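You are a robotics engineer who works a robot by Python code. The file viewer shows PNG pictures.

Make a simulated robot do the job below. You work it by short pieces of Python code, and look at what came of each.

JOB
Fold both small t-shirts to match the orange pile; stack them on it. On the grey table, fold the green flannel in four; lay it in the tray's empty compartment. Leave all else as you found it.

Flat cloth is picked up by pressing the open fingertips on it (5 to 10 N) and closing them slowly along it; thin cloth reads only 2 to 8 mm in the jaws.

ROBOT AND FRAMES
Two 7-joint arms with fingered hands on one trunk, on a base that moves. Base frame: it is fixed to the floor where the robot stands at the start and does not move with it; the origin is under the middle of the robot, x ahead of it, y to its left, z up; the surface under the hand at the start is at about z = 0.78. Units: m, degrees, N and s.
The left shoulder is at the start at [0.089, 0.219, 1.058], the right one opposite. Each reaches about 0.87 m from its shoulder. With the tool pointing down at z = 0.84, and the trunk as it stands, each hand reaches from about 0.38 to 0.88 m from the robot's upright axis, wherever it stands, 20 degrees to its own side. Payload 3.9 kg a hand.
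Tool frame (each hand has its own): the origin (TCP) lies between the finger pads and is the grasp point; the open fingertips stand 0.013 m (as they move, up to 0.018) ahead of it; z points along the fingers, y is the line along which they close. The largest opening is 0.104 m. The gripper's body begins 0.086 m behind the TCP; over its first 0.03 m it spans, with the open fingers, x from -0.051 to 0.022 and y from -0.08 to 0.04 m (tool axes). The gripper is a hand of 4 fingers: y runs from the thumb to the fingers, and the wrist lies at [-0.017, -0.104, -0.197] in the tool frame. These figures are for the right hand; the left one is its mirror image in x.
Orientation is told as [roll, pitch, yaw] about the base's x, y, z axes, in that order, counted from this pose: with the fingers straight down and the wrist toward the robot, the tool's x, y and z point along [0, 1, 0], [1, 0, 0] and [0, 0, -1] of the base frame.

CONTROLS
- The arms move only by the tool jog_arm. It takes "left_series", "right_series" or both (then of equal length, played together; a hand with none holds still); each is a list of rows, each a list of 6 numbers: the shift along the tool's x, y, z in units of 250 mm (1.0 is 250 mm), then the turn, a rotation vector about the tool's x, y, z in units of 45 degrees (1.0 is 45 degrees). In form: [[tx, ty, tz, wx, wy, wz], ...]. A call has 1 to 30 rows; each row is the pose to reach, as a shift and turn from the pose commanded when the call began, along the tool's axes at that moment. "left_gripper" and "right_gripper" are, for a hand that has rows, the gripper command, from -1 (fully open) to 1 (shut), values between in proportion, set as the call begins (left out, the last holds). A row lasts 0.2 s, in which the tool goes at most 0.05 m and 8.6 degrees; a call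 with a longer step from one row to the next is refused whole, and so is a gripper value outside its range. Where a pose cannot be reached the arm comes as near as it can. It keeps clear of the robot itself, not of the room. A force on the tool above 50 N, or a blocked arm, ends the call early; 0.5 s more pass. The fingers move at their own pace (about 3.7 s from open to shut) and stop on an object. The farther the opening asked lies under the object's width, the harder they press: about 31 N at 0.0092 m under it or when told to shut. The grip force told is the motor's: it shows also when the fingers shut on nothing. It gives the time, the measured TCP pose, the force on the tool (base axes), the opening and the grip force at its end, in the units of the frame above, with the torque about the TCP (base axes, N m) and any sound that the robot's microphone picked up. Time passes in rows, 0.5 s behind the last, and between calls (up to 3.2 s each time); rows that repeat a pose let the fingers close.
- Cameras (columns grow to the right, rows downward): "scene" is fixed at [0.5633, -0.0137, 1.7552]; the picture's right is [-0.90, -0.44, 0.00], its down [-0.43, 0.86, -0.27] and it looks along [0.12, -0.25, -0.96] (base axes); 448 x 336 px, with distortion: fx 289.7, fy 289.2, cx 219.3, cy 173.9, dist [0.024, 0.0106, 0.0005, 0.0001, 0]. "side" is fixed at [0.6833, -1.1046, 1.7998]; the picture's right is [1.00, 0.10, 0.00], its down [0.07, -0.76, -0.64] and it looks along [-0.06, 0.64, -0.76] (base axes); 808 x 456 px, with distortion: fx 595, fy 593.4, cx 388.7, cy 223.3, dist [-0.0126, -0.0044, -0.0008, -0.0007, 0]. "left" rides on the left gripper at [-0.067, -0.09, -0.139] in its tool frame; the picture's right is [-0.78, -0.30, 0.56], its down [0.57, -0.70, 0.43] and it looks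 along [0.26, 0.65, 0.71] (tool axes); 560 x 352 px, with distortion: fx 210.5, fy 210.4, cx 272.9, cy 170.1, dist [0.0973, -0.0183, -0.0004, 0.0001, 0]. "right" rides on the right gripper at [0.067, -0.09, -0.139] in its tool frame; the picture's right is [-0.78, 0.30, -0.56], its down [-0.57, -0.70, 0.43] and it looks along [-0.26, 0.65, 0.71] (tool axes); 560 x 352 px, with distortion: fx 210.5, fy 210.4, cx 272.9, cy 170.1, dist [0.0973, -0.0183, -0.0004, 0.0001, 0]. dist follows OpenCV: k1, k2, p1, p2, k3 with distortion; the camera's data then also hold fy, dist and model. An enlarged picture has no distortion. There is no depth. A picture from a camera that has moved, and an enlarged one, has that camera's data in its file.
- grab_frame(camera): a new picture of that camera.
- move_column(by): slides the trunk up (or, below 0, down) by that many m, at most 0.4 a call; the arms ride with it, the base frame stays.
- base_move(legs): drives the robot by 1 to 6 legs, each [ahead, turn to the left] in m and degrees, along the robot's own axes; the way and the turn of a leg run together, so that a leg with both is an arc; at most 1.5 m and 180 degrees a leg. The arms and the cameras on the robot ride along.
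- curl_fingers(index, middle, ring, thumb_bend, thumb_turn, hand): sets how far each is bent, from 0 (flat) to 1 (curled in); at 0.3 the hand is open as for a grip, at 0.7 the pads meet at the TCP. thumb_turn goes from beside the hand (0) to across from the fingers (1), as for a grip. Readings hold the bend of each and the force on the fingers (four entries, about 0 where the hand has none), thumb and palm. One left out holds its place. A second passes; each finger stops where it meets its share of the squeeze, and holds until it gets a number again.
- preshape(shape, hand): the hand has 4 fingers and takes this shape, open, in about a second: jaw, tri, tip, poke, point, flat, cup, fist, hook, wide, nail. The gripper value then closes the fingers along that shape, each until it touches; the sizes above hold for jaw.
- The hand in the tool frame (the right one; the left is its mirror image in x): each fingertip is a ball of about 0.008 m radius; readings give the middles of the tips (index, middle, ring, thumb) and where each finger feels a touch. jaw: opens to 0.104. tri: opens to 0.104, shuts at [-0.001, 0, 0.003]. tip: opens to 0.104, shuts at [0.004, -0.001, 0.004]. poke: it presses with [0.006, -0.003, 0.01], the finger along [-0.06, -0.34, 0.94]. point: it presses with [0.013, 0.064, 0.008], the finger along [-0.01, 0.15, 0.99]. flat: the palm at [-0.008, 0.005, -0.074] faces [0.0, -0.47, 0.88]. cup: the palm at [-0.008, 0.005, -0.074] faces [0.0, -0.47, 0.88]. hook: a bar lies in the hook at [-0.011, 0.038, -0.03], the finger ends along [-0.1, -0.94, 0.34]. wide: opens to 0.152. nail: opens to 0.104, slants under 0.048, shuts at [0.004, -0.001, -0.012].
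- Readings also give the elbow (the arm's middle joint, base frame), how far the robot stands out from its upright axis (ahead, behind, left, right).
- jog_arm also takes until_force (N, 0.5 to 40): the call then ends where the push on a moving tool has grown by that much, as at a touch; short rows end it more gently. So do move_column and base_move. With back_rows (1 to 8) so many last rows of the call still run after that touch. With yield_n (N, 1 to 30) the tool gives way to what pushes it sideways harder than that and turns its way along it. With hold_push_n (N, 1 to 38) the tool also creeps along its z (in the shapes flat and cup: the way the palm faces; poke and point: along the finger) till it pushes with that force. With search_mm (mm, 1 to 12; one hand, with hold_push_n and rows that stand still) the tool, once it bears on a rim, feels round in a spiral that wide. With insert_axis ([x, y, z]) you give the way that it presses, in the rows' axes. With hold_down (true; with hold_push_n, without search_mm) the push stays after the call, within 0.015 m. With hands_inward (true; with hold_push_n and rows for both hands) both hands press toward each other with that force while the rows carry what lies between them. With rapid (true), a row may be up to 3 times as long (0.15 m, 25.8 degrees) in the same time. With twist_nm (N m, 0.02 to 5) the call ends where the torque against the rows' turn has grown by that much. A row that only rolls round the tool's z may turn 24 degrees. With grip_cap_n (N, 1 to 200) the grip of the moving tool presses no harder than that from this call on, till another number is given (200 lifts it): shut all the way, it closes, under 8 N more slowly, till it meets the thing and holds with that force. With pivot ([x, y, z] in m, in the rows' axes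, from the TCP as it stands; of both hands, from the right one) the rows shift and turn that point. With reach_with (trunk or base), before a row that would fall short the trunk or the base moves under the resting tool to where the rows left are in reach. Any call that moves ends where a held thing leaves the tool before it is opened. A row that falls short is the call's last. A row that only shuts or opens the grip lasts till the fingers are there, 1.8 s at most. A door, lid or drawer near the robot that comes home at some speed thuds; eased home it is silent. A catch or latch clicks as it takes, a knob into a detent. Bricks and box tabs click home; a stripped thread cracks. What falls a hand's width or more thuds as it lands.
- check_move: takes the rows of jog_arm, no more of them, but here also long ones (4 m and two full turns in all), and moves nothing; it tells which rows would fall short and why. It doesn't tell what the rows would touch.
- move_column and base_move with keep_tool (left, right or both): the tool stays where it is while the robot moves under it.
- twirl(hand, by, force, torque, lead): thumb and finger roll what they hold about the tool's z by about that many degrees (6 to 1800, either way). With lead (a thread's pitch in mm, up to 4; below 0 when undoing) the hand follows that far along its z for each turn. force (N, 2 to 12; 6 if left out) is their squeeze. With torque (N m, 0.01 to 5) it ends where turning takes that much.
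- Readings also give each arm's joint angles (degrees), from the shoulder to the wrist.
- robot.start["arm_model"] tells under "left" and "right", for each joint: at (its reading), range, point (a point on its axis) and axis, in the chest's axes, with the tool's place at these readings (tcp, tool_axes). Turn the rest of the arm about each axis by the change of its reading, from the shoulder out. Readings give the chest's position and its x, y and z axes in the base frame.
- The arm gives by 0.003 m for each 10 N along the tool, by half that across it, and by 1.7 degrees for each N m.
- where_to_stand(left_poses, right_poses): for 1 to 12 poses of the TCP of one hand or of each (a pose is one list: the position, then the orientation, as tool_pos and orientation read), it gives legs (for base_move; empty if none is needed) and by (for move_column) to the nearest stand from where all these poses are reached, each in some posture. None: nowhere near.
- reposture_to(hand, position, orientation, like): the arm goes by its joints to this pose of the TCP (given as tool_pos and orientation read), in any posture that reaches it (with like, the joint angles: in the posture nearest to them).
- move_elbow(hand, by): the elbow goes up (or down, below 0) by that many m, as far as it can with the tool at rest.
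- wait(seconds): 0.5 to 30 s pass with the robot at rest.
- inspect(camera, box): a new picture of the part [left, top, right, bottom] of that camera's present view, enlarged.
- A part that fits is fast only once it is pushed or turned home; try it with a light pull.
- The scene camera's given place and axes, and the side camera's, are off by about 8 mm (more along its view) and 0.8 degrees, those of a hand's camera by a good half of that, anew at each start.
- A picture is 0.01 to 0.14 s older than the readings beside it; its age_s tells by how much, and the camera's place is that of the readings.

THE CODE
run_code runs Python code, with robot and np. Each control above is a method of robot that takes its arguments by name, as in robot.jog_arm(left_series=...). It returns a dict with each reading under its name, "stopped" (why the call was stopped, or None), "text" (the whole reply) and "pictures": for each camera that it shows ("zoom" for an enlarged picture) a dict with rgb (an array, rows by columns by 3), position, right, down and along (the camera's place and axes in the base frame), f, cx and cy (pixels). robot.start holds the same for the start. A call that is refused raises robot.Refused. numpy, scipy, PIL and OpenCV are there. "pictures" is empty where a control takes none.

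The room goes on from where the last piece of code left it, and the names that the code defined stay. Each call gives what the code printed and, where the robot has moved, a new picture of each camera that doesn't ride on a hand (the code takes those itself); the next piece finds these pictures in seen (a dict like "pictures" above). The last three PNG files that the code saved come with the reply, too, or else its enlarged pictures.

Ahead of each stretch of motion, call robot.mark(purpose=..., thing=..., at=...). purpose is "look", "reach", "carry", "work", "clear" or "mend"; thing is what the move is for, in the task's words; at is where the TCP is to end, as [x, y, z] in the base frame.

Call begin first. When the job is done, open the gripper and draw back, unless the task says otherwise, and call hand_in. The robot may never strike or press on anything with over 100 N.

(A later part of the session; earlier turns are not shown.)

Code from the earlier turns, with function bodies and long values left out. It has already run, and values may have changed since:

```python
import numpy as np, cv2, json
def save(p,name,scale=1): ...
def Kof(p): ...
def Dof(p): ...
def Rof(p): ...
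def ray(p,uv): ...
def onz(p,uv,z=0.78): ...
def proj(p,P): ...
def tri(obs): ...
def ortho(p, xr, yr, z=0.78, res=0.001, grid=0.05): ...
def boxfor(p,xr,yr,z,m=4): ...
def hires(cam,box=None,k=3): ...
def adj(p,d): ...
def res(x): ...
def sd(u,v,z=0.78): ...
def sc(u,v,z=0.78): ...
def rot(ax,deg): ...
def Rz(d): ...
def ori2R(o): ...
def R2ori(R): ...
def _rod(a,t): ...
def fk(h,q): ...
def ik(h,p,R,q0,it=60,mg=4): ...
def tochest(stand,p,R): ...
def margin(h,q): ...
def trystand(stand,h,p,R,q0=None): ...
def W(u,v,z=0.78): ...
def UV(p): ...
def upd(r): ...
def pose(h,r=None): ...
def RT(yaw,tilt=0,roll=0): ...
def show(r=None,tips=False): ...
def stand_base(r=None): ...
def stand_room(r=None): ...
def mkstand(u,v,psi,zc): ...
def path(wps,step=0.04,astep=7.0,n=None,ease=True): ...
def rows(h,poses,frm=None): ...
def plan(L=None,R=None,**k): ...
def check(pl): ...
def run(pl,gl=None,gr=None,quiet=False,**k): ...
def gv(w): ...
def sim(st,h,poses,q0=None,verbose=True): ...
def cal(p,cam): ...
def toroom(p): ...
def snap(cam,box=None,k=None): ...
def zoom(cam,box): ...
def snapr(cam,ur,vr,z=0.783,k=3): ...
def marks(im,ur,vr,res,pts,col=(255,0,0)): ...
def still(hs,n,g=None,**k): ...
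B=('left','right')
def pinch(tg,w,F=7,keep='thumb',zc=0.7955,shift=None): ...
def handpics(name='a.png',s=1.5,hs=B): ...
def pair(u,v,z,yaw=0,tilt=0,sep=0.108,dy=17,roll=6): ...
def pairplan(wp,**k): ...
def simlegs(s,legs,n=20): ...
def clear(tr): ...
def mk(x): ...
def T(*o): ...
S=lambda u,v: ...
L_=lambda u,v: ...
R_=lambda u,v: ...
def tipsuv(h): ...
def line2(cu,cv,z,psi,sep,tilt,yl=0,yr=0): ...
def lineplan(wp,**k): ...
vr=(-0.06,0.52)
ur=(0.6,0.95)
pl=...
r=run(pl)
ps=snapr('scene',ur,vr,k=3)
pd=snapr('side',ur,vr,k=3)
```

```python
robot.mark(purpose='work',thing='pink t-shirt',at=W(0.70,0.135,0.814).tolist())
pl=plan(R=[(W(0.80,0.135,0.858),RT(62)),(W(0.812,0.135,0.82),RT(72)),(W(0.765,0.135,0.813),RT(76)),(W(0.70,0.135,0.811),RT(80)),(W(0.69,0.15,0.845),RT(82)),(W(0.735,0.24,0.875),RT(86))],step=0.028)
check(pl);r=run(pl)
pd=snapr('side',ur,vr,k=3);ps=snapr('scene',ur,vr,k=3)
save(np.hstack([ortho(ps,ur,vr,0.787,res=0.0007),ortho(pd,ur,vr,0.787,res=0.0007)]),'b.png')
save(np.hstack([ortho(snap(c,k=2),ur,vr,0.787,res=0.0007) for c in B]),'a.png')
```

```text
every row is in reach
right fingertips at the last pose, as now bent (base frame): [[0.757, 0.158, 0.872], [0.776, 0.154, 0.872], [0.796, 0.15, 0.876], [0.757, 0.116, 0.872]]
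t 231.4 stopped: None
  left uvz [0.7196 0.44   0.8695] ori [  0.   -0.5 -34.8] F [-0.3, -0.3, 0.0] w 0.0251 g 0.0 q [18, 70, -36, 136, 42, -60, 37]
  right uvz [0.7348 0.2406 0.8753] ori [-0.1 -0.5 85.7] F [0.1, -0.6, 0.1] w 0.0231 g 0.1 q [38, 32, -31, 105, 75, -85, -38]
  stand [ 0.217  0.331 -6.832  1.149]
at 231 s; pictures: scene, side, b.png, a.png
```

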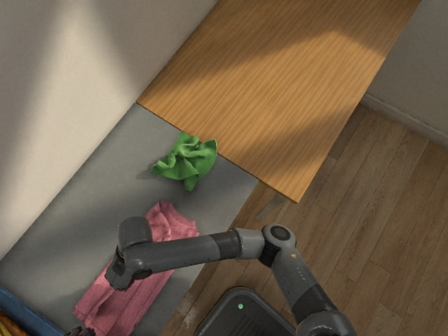

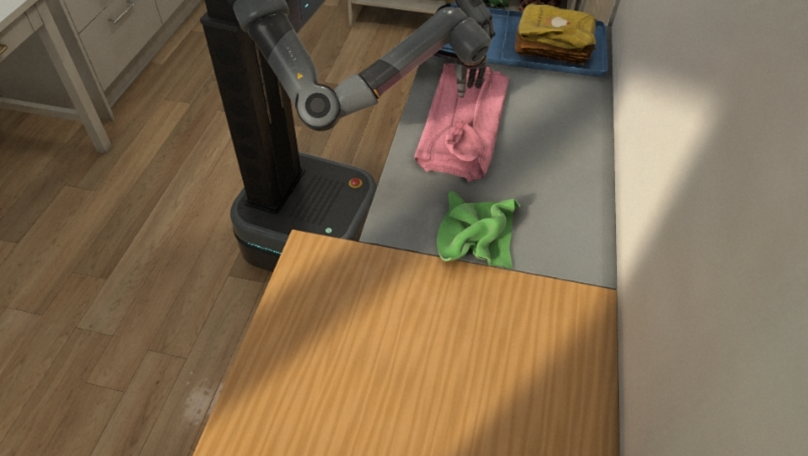

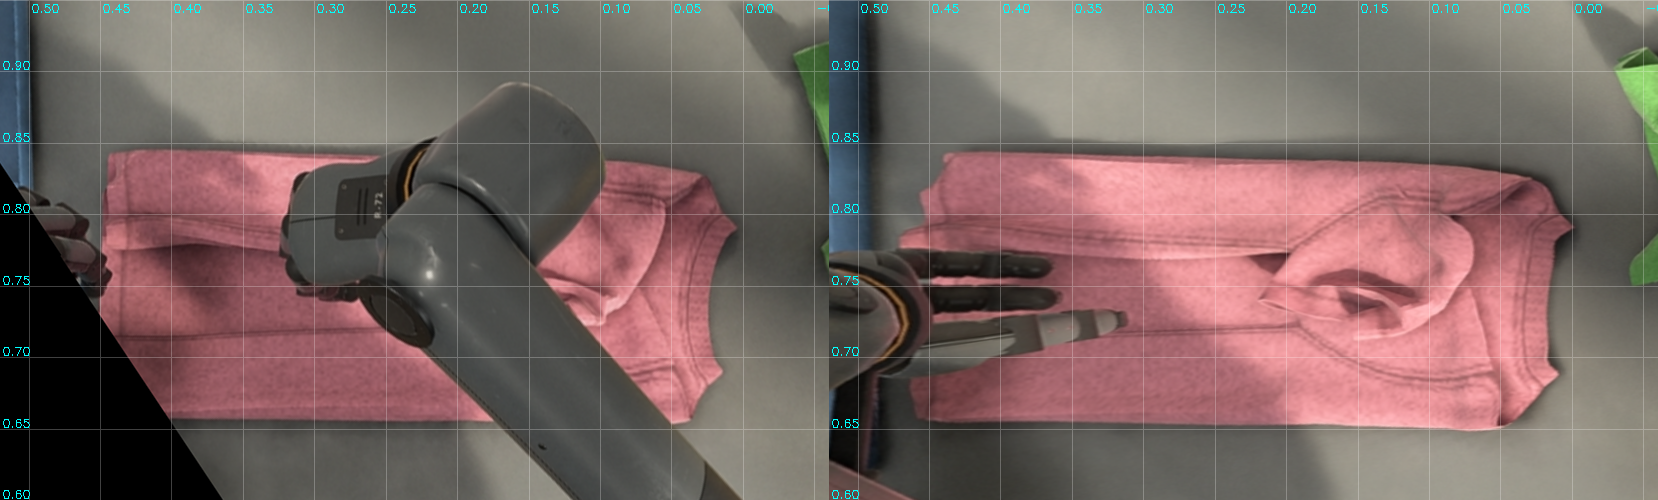

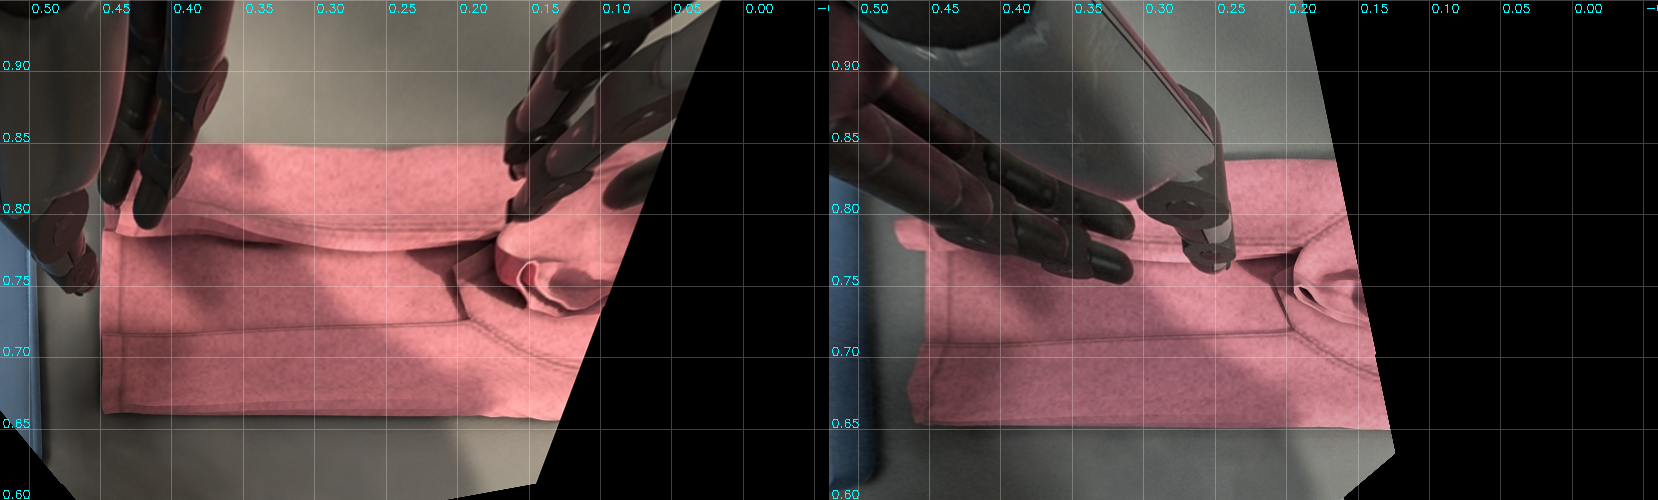

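```python
robot.mark(purpose='reach',thing='pink t-shirt',at=W(0.685,0.42,0.797).tolist())
pl=plan(L=[(W(0.695,0.43,0.865),RT(-68)),(W(0.686,0.421,0.845),RT(-86)),(W(0.685,0.42,0.816),RT(-90))],
        R=[(W(0.785,0.34,0.872),RT(89)),(W(0.812,0.408,0.85),RT(90)),(W(0.815,0.417,0.816),RT(90))],step=0.03)
check(pl);r=run(pl,gl=gv(0.043),gr=gv(0.043))
r=pinch({'left':(0.685,0.42,RT(-90)),'right':(0.815,0.417,RT(90))},0.043,keep=None,zc=0.797);show(r,True)
handpics();save(zoom('scene',[40,180,220,336]),'b.png',2)
```

```text
every row is in reach
left fingertips at the last pose, as now bent (base frame): [[0.725, 0.304, 0.812], [0.744, 0.301, 0.812], [0.764, 0.297, 0.816], [0.739, 0.343, 0.813]]
right fingertips at the last pose, as now bent (base frame): [[0.858, 0.322, 0.811], [0.878, 0.319, 0.811], [0.897, 0.317, 0.815], [0.861, 0.28, 0.813]]
t 234.1 stopped: None
  left uvz [0.6849 0.421  0.8158] ori [ -0.4   0.2 -90.3] F [-0.3, -0.1, 0.0] w 0.0416 g 0.0 q [27, 68, -42, 123, 88, -58, -36]
  right uvz [0.8143 0.4167 0.8151] ori [ 0.1  0.2 90. ] F [0.1, -0.8, 0.1] w 0.0407 g 0.0 q [62, 4, -47, 58, 74, -70, -48]
  stand [ 0.217  0.331 -6.838  1.149]
t 235.8 stopped: None
  left uvz [0.6844 0.419  0.7964] ori [  0.5  -0.5 -89.8] F [-0.3, 2.2, 8.6] w 0.0427 g 0.0 q [26, 66, -43, 122, 86, -55, -37]
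  right uvz [0.8144 0.4182 0.7931] ori [-0.1  0.1 90.5] F [0.6, -2.3, 7.1] w 0.0427 g 0.1 q [61, 2, -47, 53, 75, -68, -52]
  stand [ 0.215  0.331 -6.832  1.149]
t 240.4 stopped: None
  left uvz [0.6845 0.4181 0.7972] ori [  0.6  -0.2 -89.8] F [-0.6, -1.6, 7.0] w 0.0 g 14.8 q [26, 66, -43, 122, 85, -55, -37]
  right uvz [0.8144 0.4182 0.7935] ori [-0.1  0.1 90.5] F [-0.5, -0.1, 6.7] w 0.0 g 15.2 q [61, 2, -47, 53, 75, -68, -52]
  stand [ 0.215  0.331 -6.832  1.149]
t 240.4 stopped: None
  left uvz [0.6845 0.4181 0.7972] ori [  0.6  -0.2 -89.8] F [-0.6, -1.6, 7.0] w 0.0 g 14.8 q [26, 66, -43, 122, 85, -55, -37]
     tips [[-0.008, 0.0102, 0.0039], [0.0114, 0.0103, 0.0046], [0.0296, 0.0037, 0.0006], [0.0007, -0.0105, 0.0031]] [0.0, 0.0, 0.0, 0.0, 0.1, 0.0]
  right uvz [0.8144 0.4182 0.7935] ori [-0.1  0.1 90.5] F [-0.5, -0.1, 6.7] w 0.0 g 15.2 q [61, 2, -47, 53, 75, -68, -52]
     tips [[0.0071, 0.008, 0.0033], [-0.0108, 0.0036, 0.0052], [-0.0286, 0.0002, 0.0002], [-0.0005, -0.013, 0.0033]] [0.1, 0.1, 0.0, 0.1, 0.0, 0.0]
  stand [ 0.215  0.331 -6.832  1.149]
at 241 s; pictures: scene, side, a.png, b.png
```

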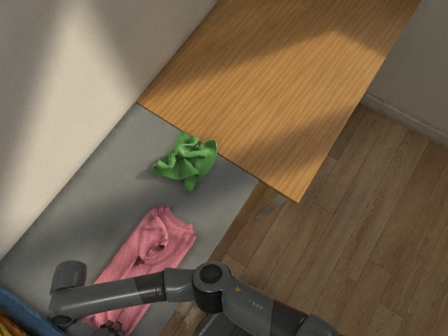

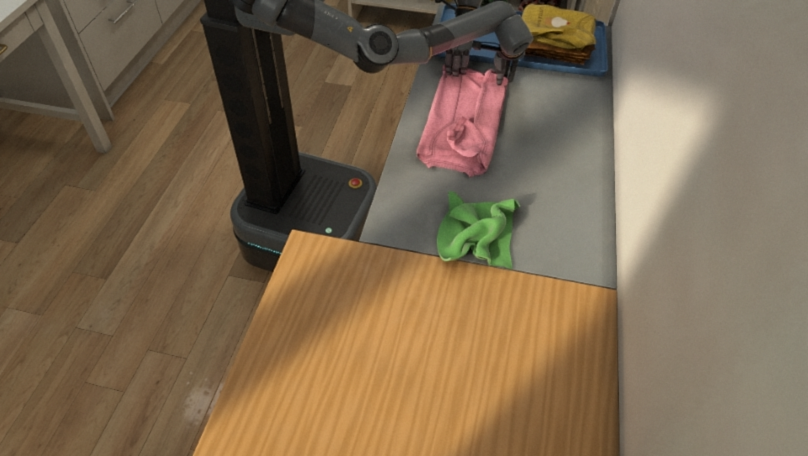

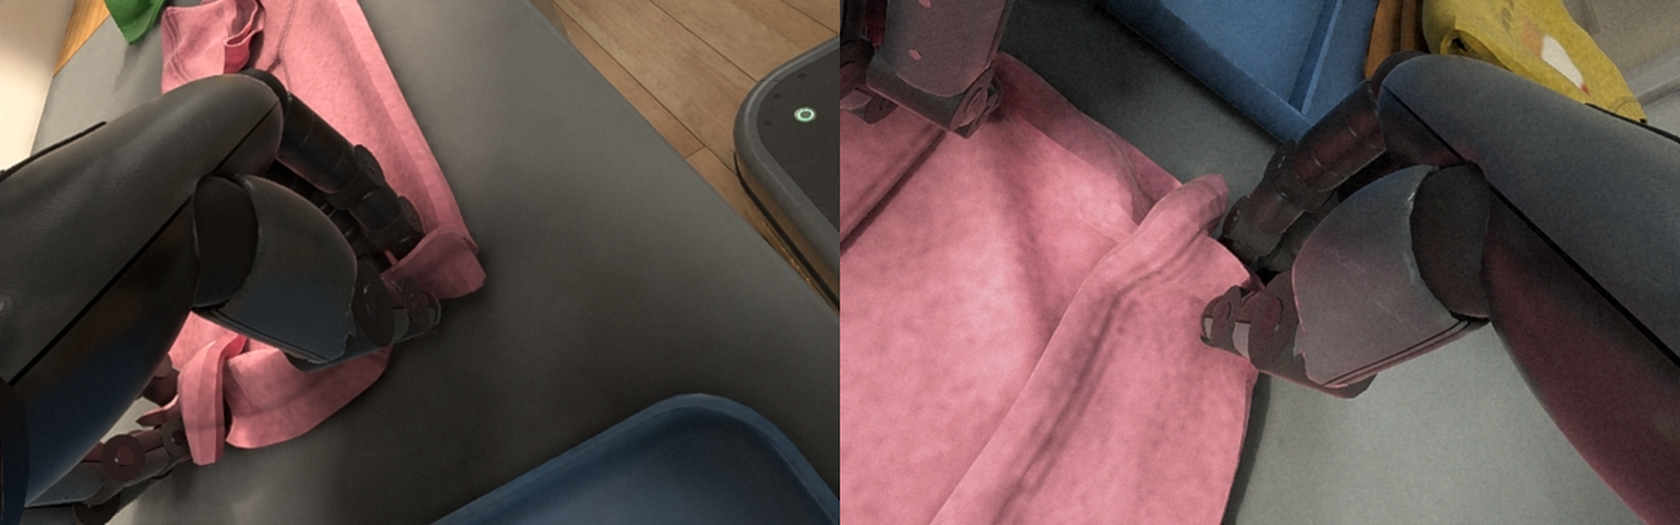

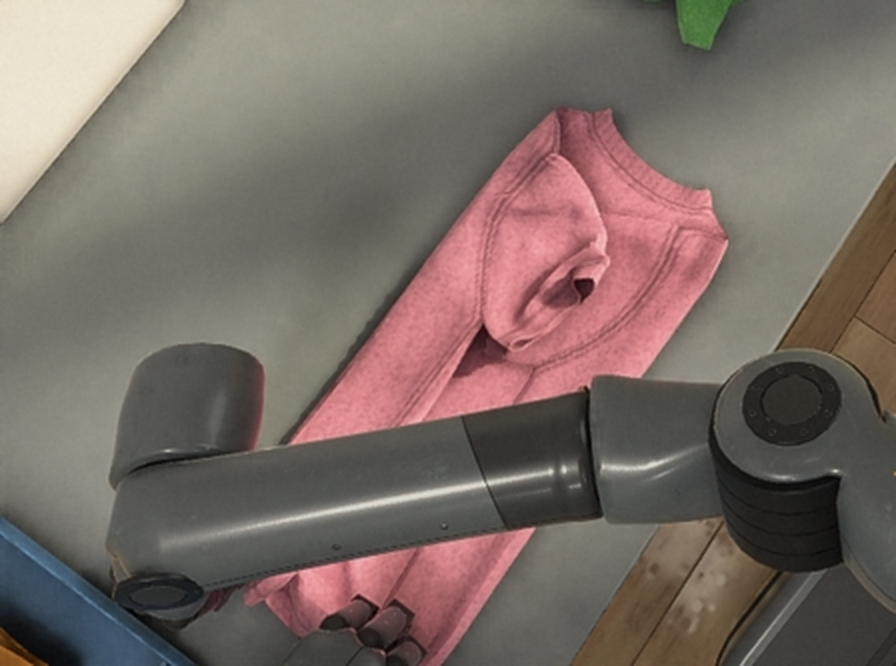

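```python
robot.mark(purpose='work',thing='pink t-shirt',at=W(0.677,0.108,0.829).tolist())
arc=[(0.41,0.838,2),(0.355,0.90,8),(0.265,0.92,16),(0.175,0.895,25),(0.108,0.832,34)]
pl=plan(L=[(W(0.6845-0.0018*i,v,z+0.002),RT(-90,-t)) for i,(v,z,t) in enumerate(arc)],R=[(W(0.8144-0.0012*i,v,z),RT(90,t)) for i,(v,z,t) in enumerate(arc)],step=0.025)
check(pl);r=run(pl)
vr=(-0.06,0.36)
pd=snapr('side',ur,vr,k=3);ps=snapr('scene',ur,vr,k=3)
save(np.hstack([ortho(ps,ur,vr,0.795,res=0.0006),ortho(pd,ur,vr,0.795,res=0.0006)]),'b.png')
save(np.hstack([snap('left')['rgb'],snap('right')['rgb']]),'a.png',1.5)
```

```text
every row is in reach
left fingertips at the last pose, as now bent (base frame): [[0.677, 0.01, 0.82], [0.696, 0.008, 0.819], [0.715, 0.008, 0.825], [0.688, 0.025, 0.832]]
right fingertips at the last pose, as now bent (base frame): [[0.81, 0.004, 0.828], [0.828, -0.002, 0.825], [0.845, -0.01, 0.827], [0.815, -0.014, 0.817]]
t 245.0 stopped: None
  left uvz [0.6771 0.1095 0.8281] ori [ -0.3  34.2 -90.2] F [0.8, -0.3, -0.1] w 0.0 g 14.5 q [76, 1, -72, 67, 72, -84, -4]
  right uvz [0.8088 0.107  0.8271] ori [  0.1 -34.   89.8] F [-0.1, 0.0, -0.7] w 0.0 g 15.0 q [46, 29, -12, 49, 105, -95, -89]
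  stand [ 0.217  0.331 -6.832  1.149]
at 245 s; pictures: scene, side, b.png, a.png
```

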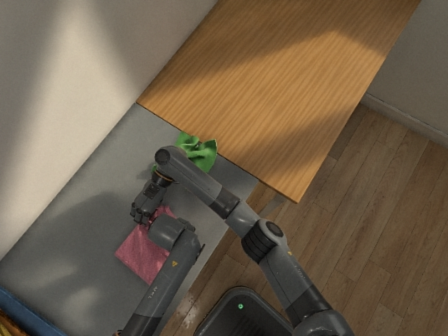

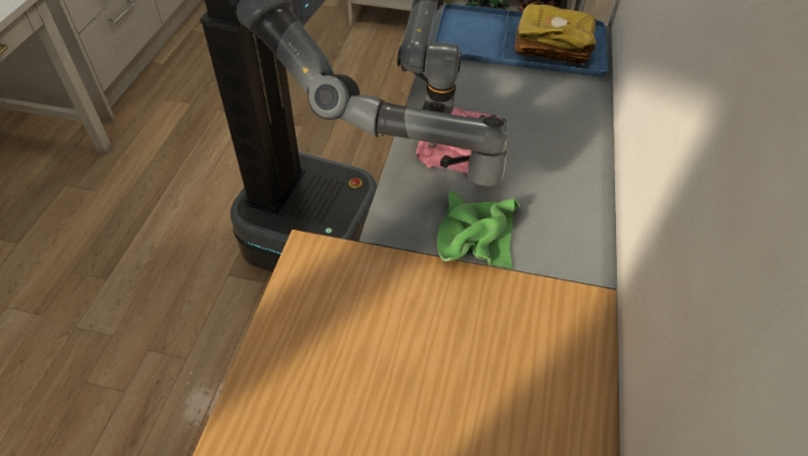

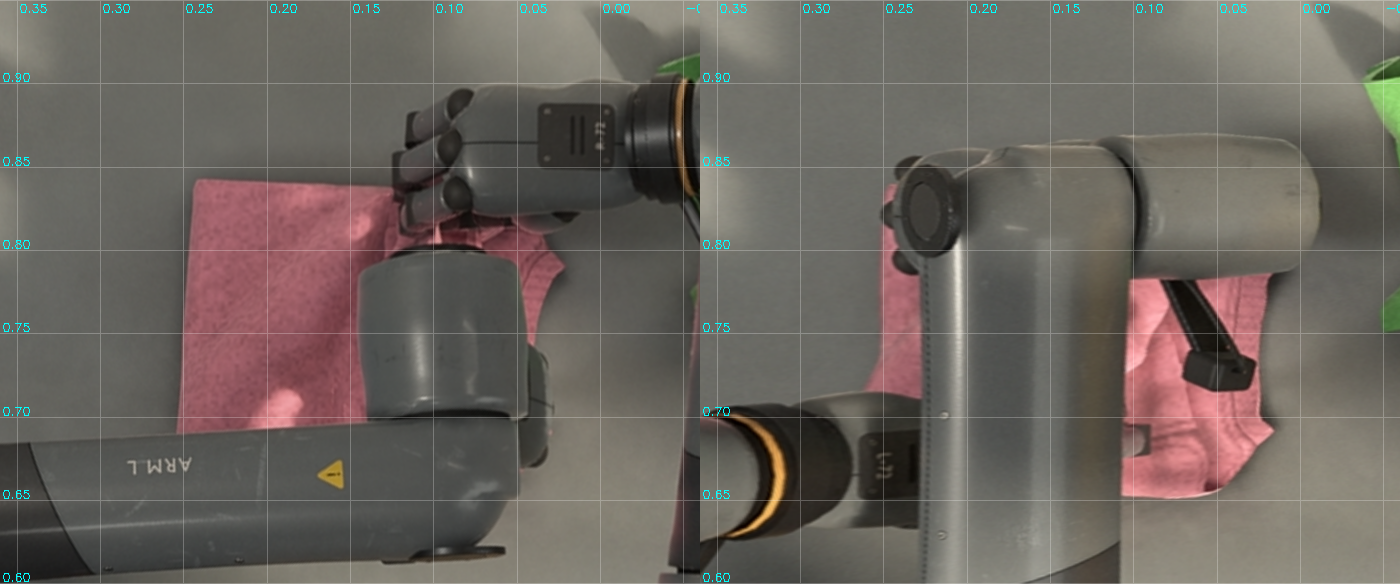

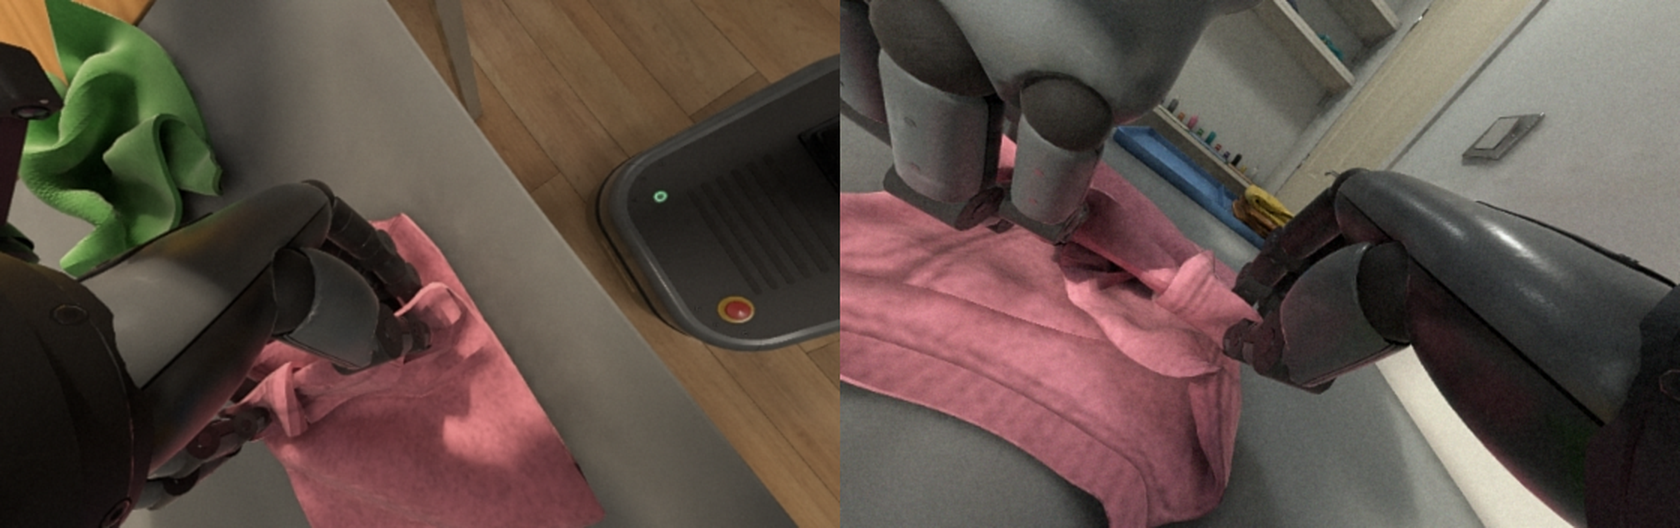

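```python
pl=plan(L=[(W(0.677,0.093,0.826),RT(-90,-34))],R=[(W(0.809,0.10,0.825),RT(90,34))],n=2,ease=False);r=run(pl,quiet=True)
robot.mark(purpose='clear',thing='pink t-shirt',at=W(0.68,0.03,0.88).tolist())
r=still(B,4,g=gv(0.025))
br=[(0.085,0.822,18),(0.05,0.817,5),(0.026,0.822,0),(0.02,0.845,0),(0.05,0.885,0)]
pl=plan(L=[(W(0.679+0.002*min(i,2),v-0.004,z+0.001),RT(-90,-t)) for i,(v,z,t) in enumerate(br)],R=[(W(0.806-0.004*min(i,2),v,z-0.001),RT(90,t)) for i,(v,z,t) in enumerate(br)],step=0.02)
check(pl);r=run(pl,quiet=True)
robot.mark(purpose='reach',thing='pink t-shirt',at=W(0.742,0.145,0.80).tolist())
pl=plan(L=[(W(0.70,0.22,0.905),RT(-70)),(W(0.76,0.37,0.90),RT(-42)),(W(0.80,0.42,0.89),RT(-25))],R=[(W(0.79,0.07,0.887),RT(90)),(W(0.76,0.12,0.885),RT(90)),(W(0.742,0.145,0.87),RT(90))])
check(pl);r=run(pl,gr=-1.0)
pd=snapr('side',ur,vr,k=3);ps=snapr('scene',ur,vr,k=3)
save(np.hstack([ortho(ps,ur,vr,0.795,res=0.0006),ortho(pd,ur,vr,0.795,res=0.0006)]),'b.png')
save(np.hstack([snap('left')['rgb'],snap('right')['rgb']]),'a.png',1.5)
```

```text
every row is in reach
left fingertips at the last pose, as now bent (base frame): [[0.671, -0.068, 0.882], [0.691, -0.07, 0.882], [0.711, -0.073, 0.886], [0.686, -0.028, 0.883]]
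right fingertips at the last pose, as now bent (base frame): [[0.791, -0.04, 0.88], [0.811, -0.041, 0.88], [0.83, -0.045, 0.884], [0.794, -0.082, 0.881]]
every row is in reach
left fingertips at the last pose, as now bent (base frame): [[0.863, 0.287, 0.884], [0.873, 0.305, 0.884], [0.884, 0.321, 0.888], [0.832, 0.318, 0.885]]
right fingertips at the last pose, as now bent (base frame): [[0.748, 0.062, 0.866], [0.768, 0.06, 0.866], [0.788, 0.056, 0.87], [0.752, 0.02, 0.867]]
t 253.7 stopped: None
  left uvz [0.7996 0.4208 0.8873] ori [ -0.2  -0.2 -24.9] F [-0.4, 0.0, -0.2] w 0.026 g 0.0 q [36, 63, -46, 122, 44, -65, 46]
  right uvz [0.7417 0.1436 0.87  ] ori [-0.2  0.  90.2] F [0.2, -0.7, -0.3] w 0.0955 g 0.1 q [36, 40, -25, 100, 85, -89, -52]
  stand [ 0.217  0.331 -6.838  1.148]
at 255 s; pictures: scene, side, b.png, a.png
```

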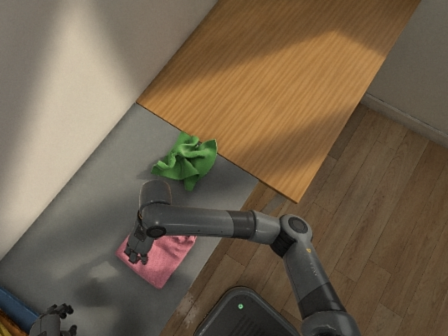

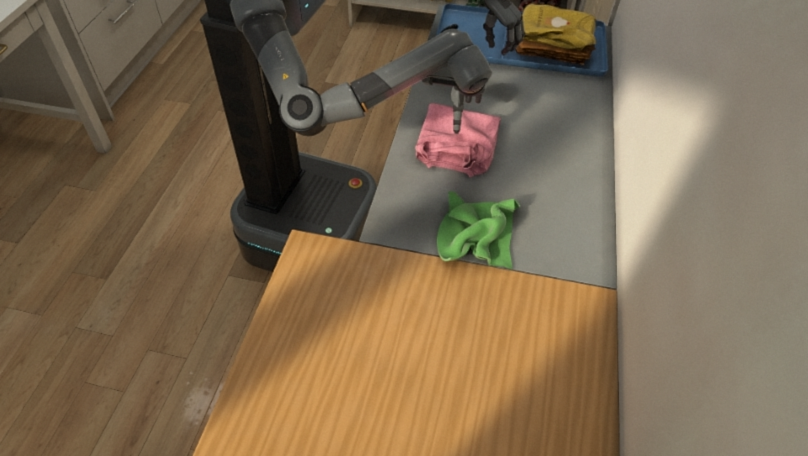

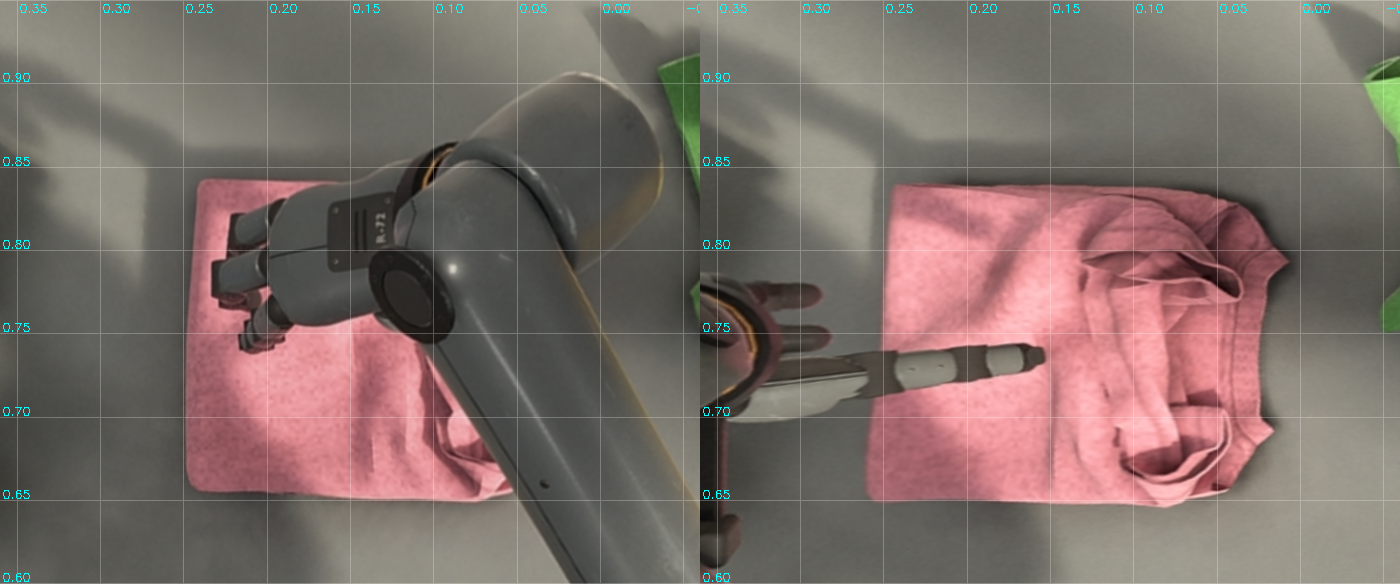

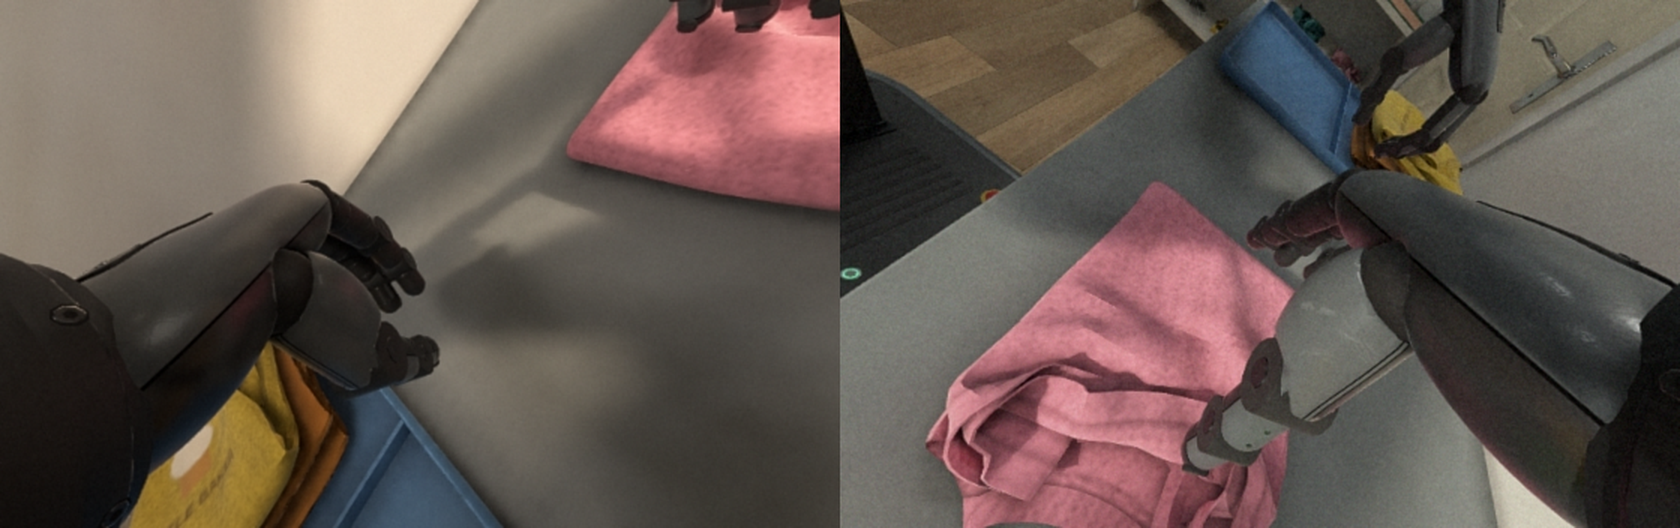

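```python
pl=plan(R=[(W(0.742,0.145,0.803),RT(90))],n=6);pl['right']+=[pl['right'][-1]]*3
r=run(pl,hold_push_n=4)
robot.mark(purpose='work',thing='pink t-shirt',at=W(0.775,0.22,0.797).tolist())
p,R=pose('right')
pl=plan(R=[(W(0.775,0.22,p[2]),Rz(-88)@R)],n=16)
check(pl);r=run(pl,hold_push_n=3.5)
ur=(0.6,0.95);vr=(0.03,0.42)
pd=snapr('side',ur,vr,k=3);ps=snapr('scene',ur,vr,k=3)
save(np.hstack([ortho(ps,ur,vr,0.795,res=0.0007),ortho(pd,ur,vr,0.795,res=0.0007),ortho(snap('left',k=2),ur,vr,0.795,res=0.0007)]),'b.png')
save(np.hstack([snap('left')['rgb'],snap('right')['rgb']]),'a.png',1.5)
```

```text
t 259.6 stopped: None
  left uvz [0.7988 0.4209 0.8876] ori [ -0.2  -0.2 -25. ] F [-0.3, 0.0, 0.0] w 0.026 g 0.1 q [36, 63, -46, 122, 44, -65, 46]
  right uvz [0.7424 0.1451 0.7952] ori [ 0.1 -0.1 90.2] F [-0.4, -1.1, 5.1] w 0.0964 g 0.1 q [33, 37, -30, 94, 81, -84, -59]
  stand [ 0.216  0.331 -6.838  1.148]
every row is in reach
right fingertips at the last pose, as now bent (base frame): [[0.859, 0.117, 0.792], [0.856, 0.094, 0.79], [0.854, 0.071, 0.794], [0.738, 0.119, 0.793]]
t 263.4 stopped: None
  left uvz [0.7991 0.4205 0.888 ] ori [ -0.2  -0.2 -25. ] F [-0.2, -0.2, 0.1] w 0.026 g 0.0 q [36, 63, -46, 122, 44, -65, 46]
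  right uvz [0.7742 0.2212 0.7975] ori [-0.1 -0.4  2.5] F [-0.3, -0.3, 3.5] w 0.0931 g 0.0 q [21, 17, -39, 104, 4, -78, 40]
  stand [ 0.216  0.331 -6.832  1.148]
at 265 s; pictures: scene, side, b.png, a.png
```

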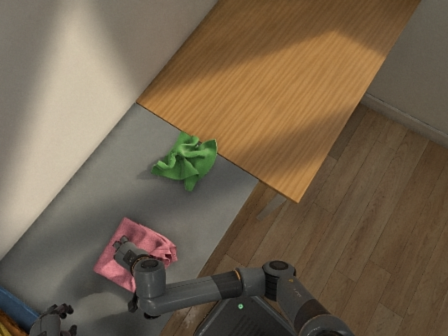

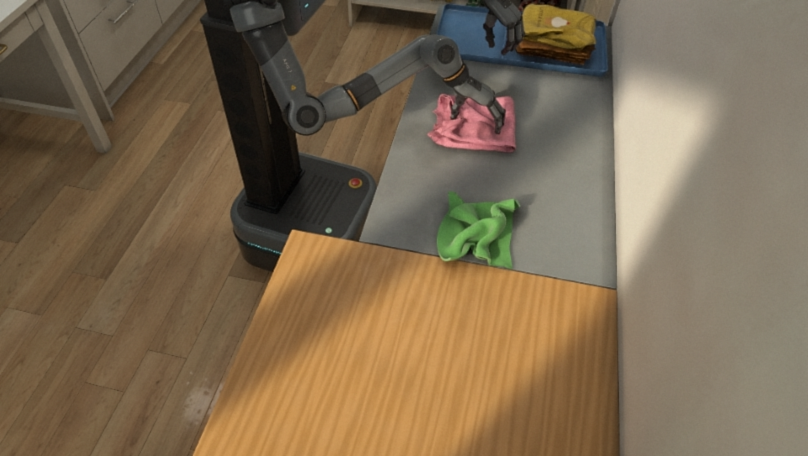

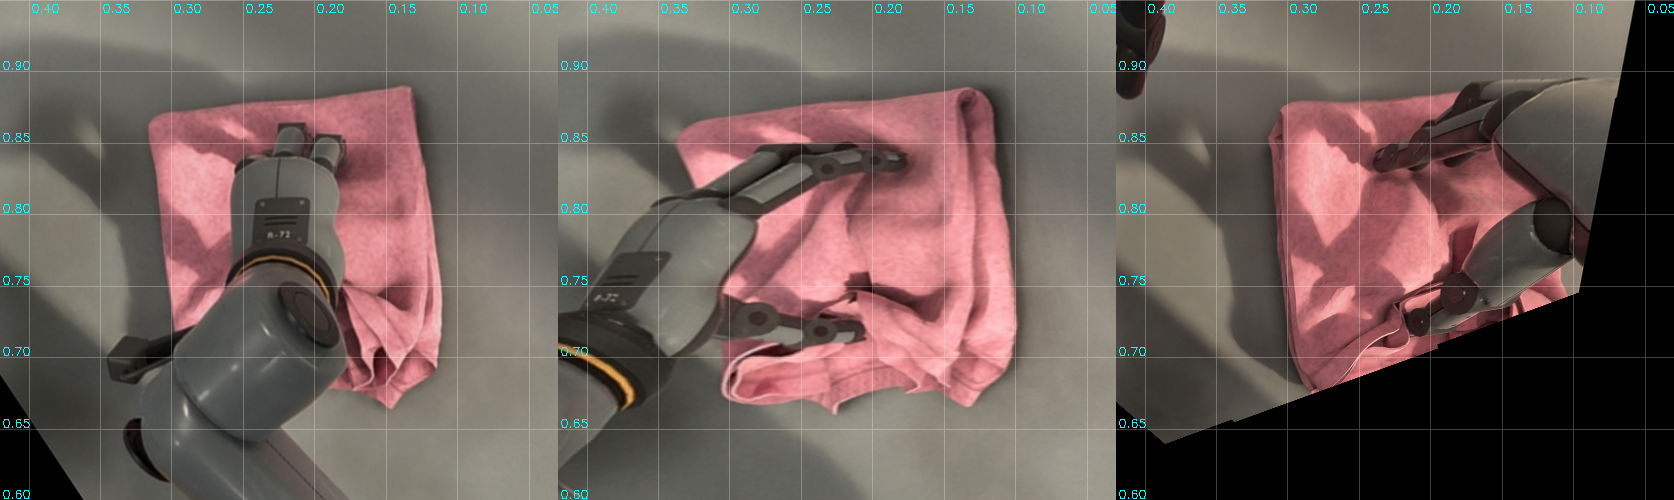

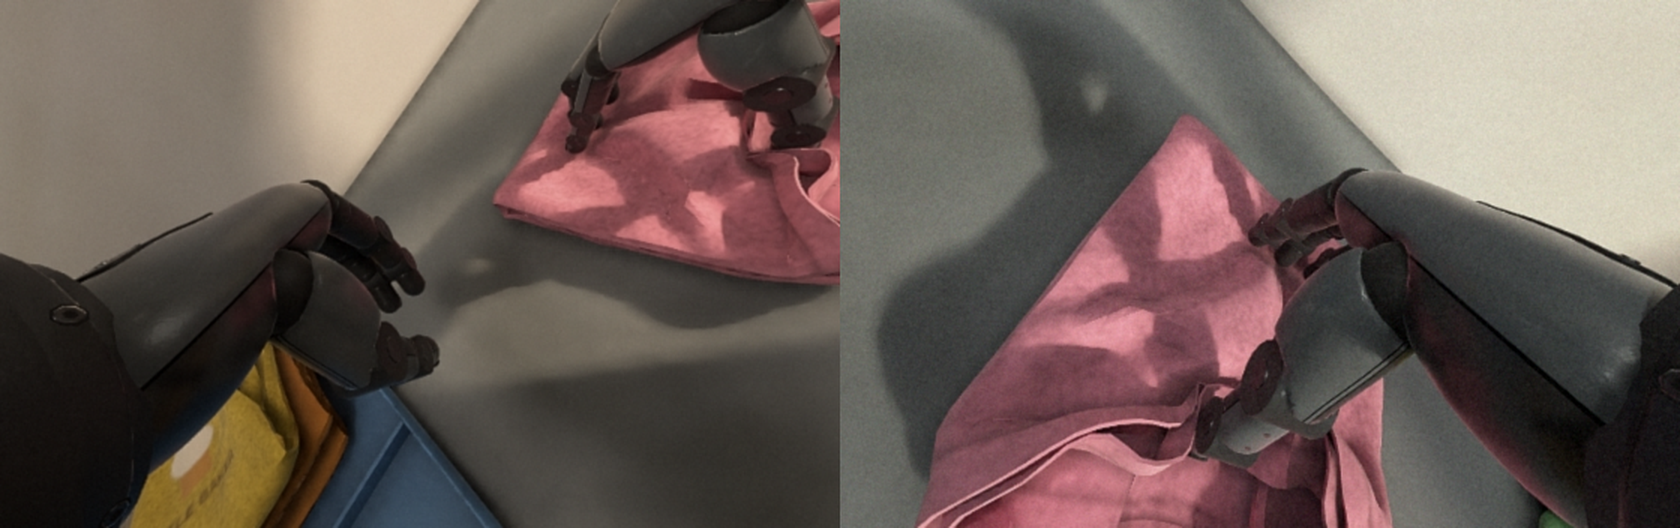

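```python
robot.mark(purpose='reach',thing='pink t-shirt',at=W(0.87,0.156,0.797).tolist())
p,R=pose('right')
pl=plan(R=[(p+[0,0,0.048],R)],n=3,ease=False);r=run(pl,quiet=True)
(aL,RL),(aR,RRr)=pair(0.863,0.222,0.835,6,0,sep=0.132,dy=14,roll=5)
pl=plan(L=[(W(0.84,0.34,0.875),RT(-14,0,-3)),(aL,RL)],R=[(W(0.84,0.17,0.862),RT(14,0,3)),(aR,RRr)],step=0.022)
check(pl);r=run(pl,gl=gv(0.04),gr=gv(0.04))
ur=(0.7,0.95)
ims=[marks(ortho(snap(c,k=2),ur,vr,0.797,res=0.0005),ur,vr,0.0005,tipsuv(c),(0,0,255)) for c in B]
save(np.hstack(ims),'b.png')
```

```text
every row is in reach
left fingertips at the last pose, as now bent (base frame): [[0.905, 0.153, 0.832], [0.91, 0.172, 0.83], [0.916, 0.191, 0.833], [0.867, 0.173, 0.832]]
right fingertips at the last pose, as now bent (base frame): [[0.939, 0.059, 0.834], [0.944, 0.037, 0.831], [0.948, 0.013, 0.832], [0.825, 0.022, 0.834]]
t 269.0 stopped: None
  left uvz [0.8567 0.2876 0.8351] ori [-5.   0.2 -7.8] F [-0.4, 0.0, -0.2] w 0.0407 g 0.1 q [48, 34, -57, 95, 27, -71, 67]
  right uvz [0.8702 0.1563 0.8343] ori [ 4.9 -0.1 20. ] F [0.2, -0.6, 0.0] w 0.0407 g 0.1 q [36, 21, -25, 87, 35, -71, 9]
  stand [ 0.217  0.331 -6.838  1.148]
at 269 s; pictures: scene, side, b.png
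```

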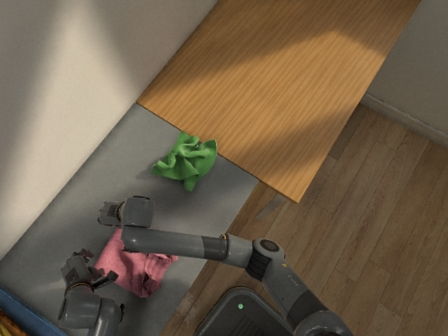

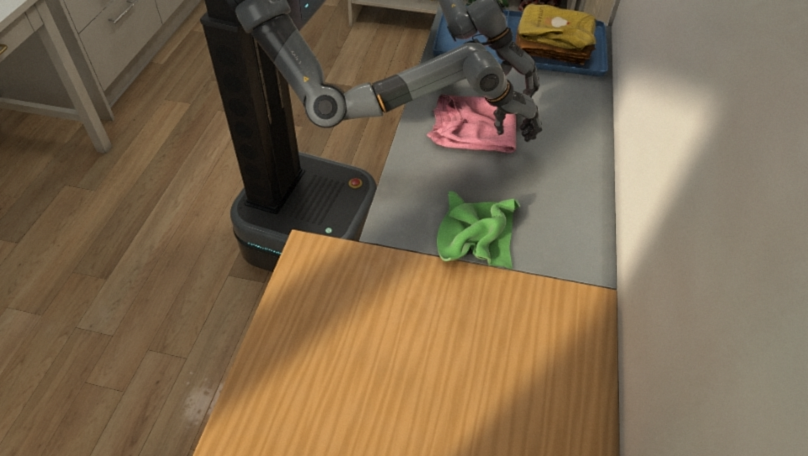

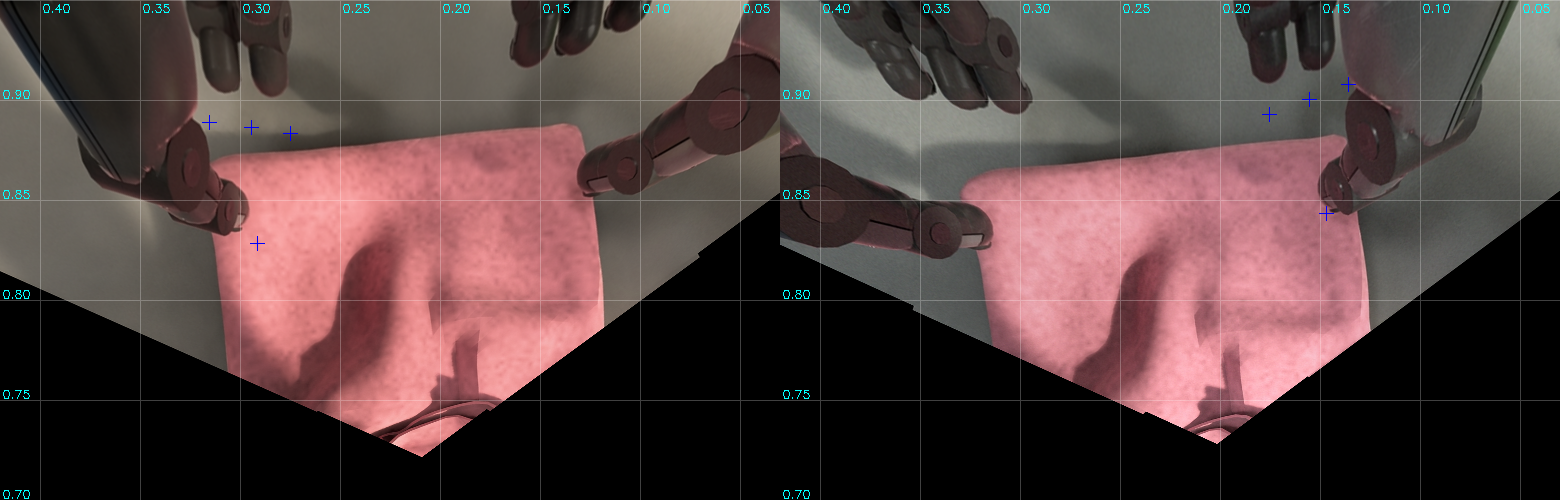

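```python
tL=(0.8565,0.289);tR=(0.864,0.162)
pl=plan(L=[(W(*tL,0.81),RL)],R=[(W(*tR,0.81),RRr)],n=3,ease=False);r=run(pl,quiet=True)
r=pinch({'left':(*tL,RL),'right':(*tR,RRr)},0.04,keep=None,zc=0.798);show(r,True)
save(np.hstack([snap('left')['rgb'],snap('right')['rgb']]),'a.png',1.5)
```

```text
t 271.4 stopped: None
  left uvz [0.8563 0.2882 0.7987] ori [-5.3 -0.2 -8.2] F [-0.2, 1.0, 8.8] w 0.0403 g 0.0 q [45, 32, -59, 91, 24, -66, 67]
  right uvz [0.8634 0.1626 0.7954] ori [ 5.  -0.  20.2] F [0.5, -2.2, 7.4] w 0.0407 g 0.1 q [33, 20, -27, 84, 33, -66, 8]
  stand [ 0.215  0.331 -6.838  1.148]
t 275.8 stopped: None
  left uvz [0.8561 0.288  0.7995] ori [-5.4 -0.4 -8.2] F [-1.2, -0.7, 7.1] w 0.0 g 15.0 q [45, 32, -59, 92, 24, -66, 67]
  right uvz [0.864  0.1632 0.7964] ori [ 5.1 -0.2 20.1] F [0.0, 0.3, 6.8] w 0.0 g 15.8 q [33, 20, -27, 84, 33, -66, 8]
  stand [ 0.215  0.331 -6.838  1.148]
t 275.8 stopped: None
  left uvz [0.8561 0.288  0.7995] ori [-5.4 -0.4 -8.2] F [-1.2, -0.7, 7.1] w 0.0 g 15.0 q [45, 32, -59, 92, 24, -66, 67]
     tips [[-0.0077, 0.0029, 0.0043], [0.0103, 0.0021, 0.0048], [0.0285, 0.0001, 0.0004], [0.0014, -0.018, 0.0044]] [0.0, 0.1, 0.1, 0.0, 0.0, 0.0]
  right uvz [0.864  0.1632 0.7964] ori [ 5.1 -0.2 20.1] F [0.0, 0.3, 6.8] w 0.0 g 15.8 q [33, 20, -27, 84, 33, -66, 8]
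     tips [[0.0075, 0.0006, 0.0027], [-0.0115, 0.0023, 0.005], [-0.0292, 0.0008, 0.001], [-0.0001, -0.0185, 0.0027]] [0.0, 0.0, 0.0, 0.0, 0.0, 0.0]
  stand [ 0.215  0.331 -6.838  1.148]
at 276 s; pictures: scene, side, a.png
```

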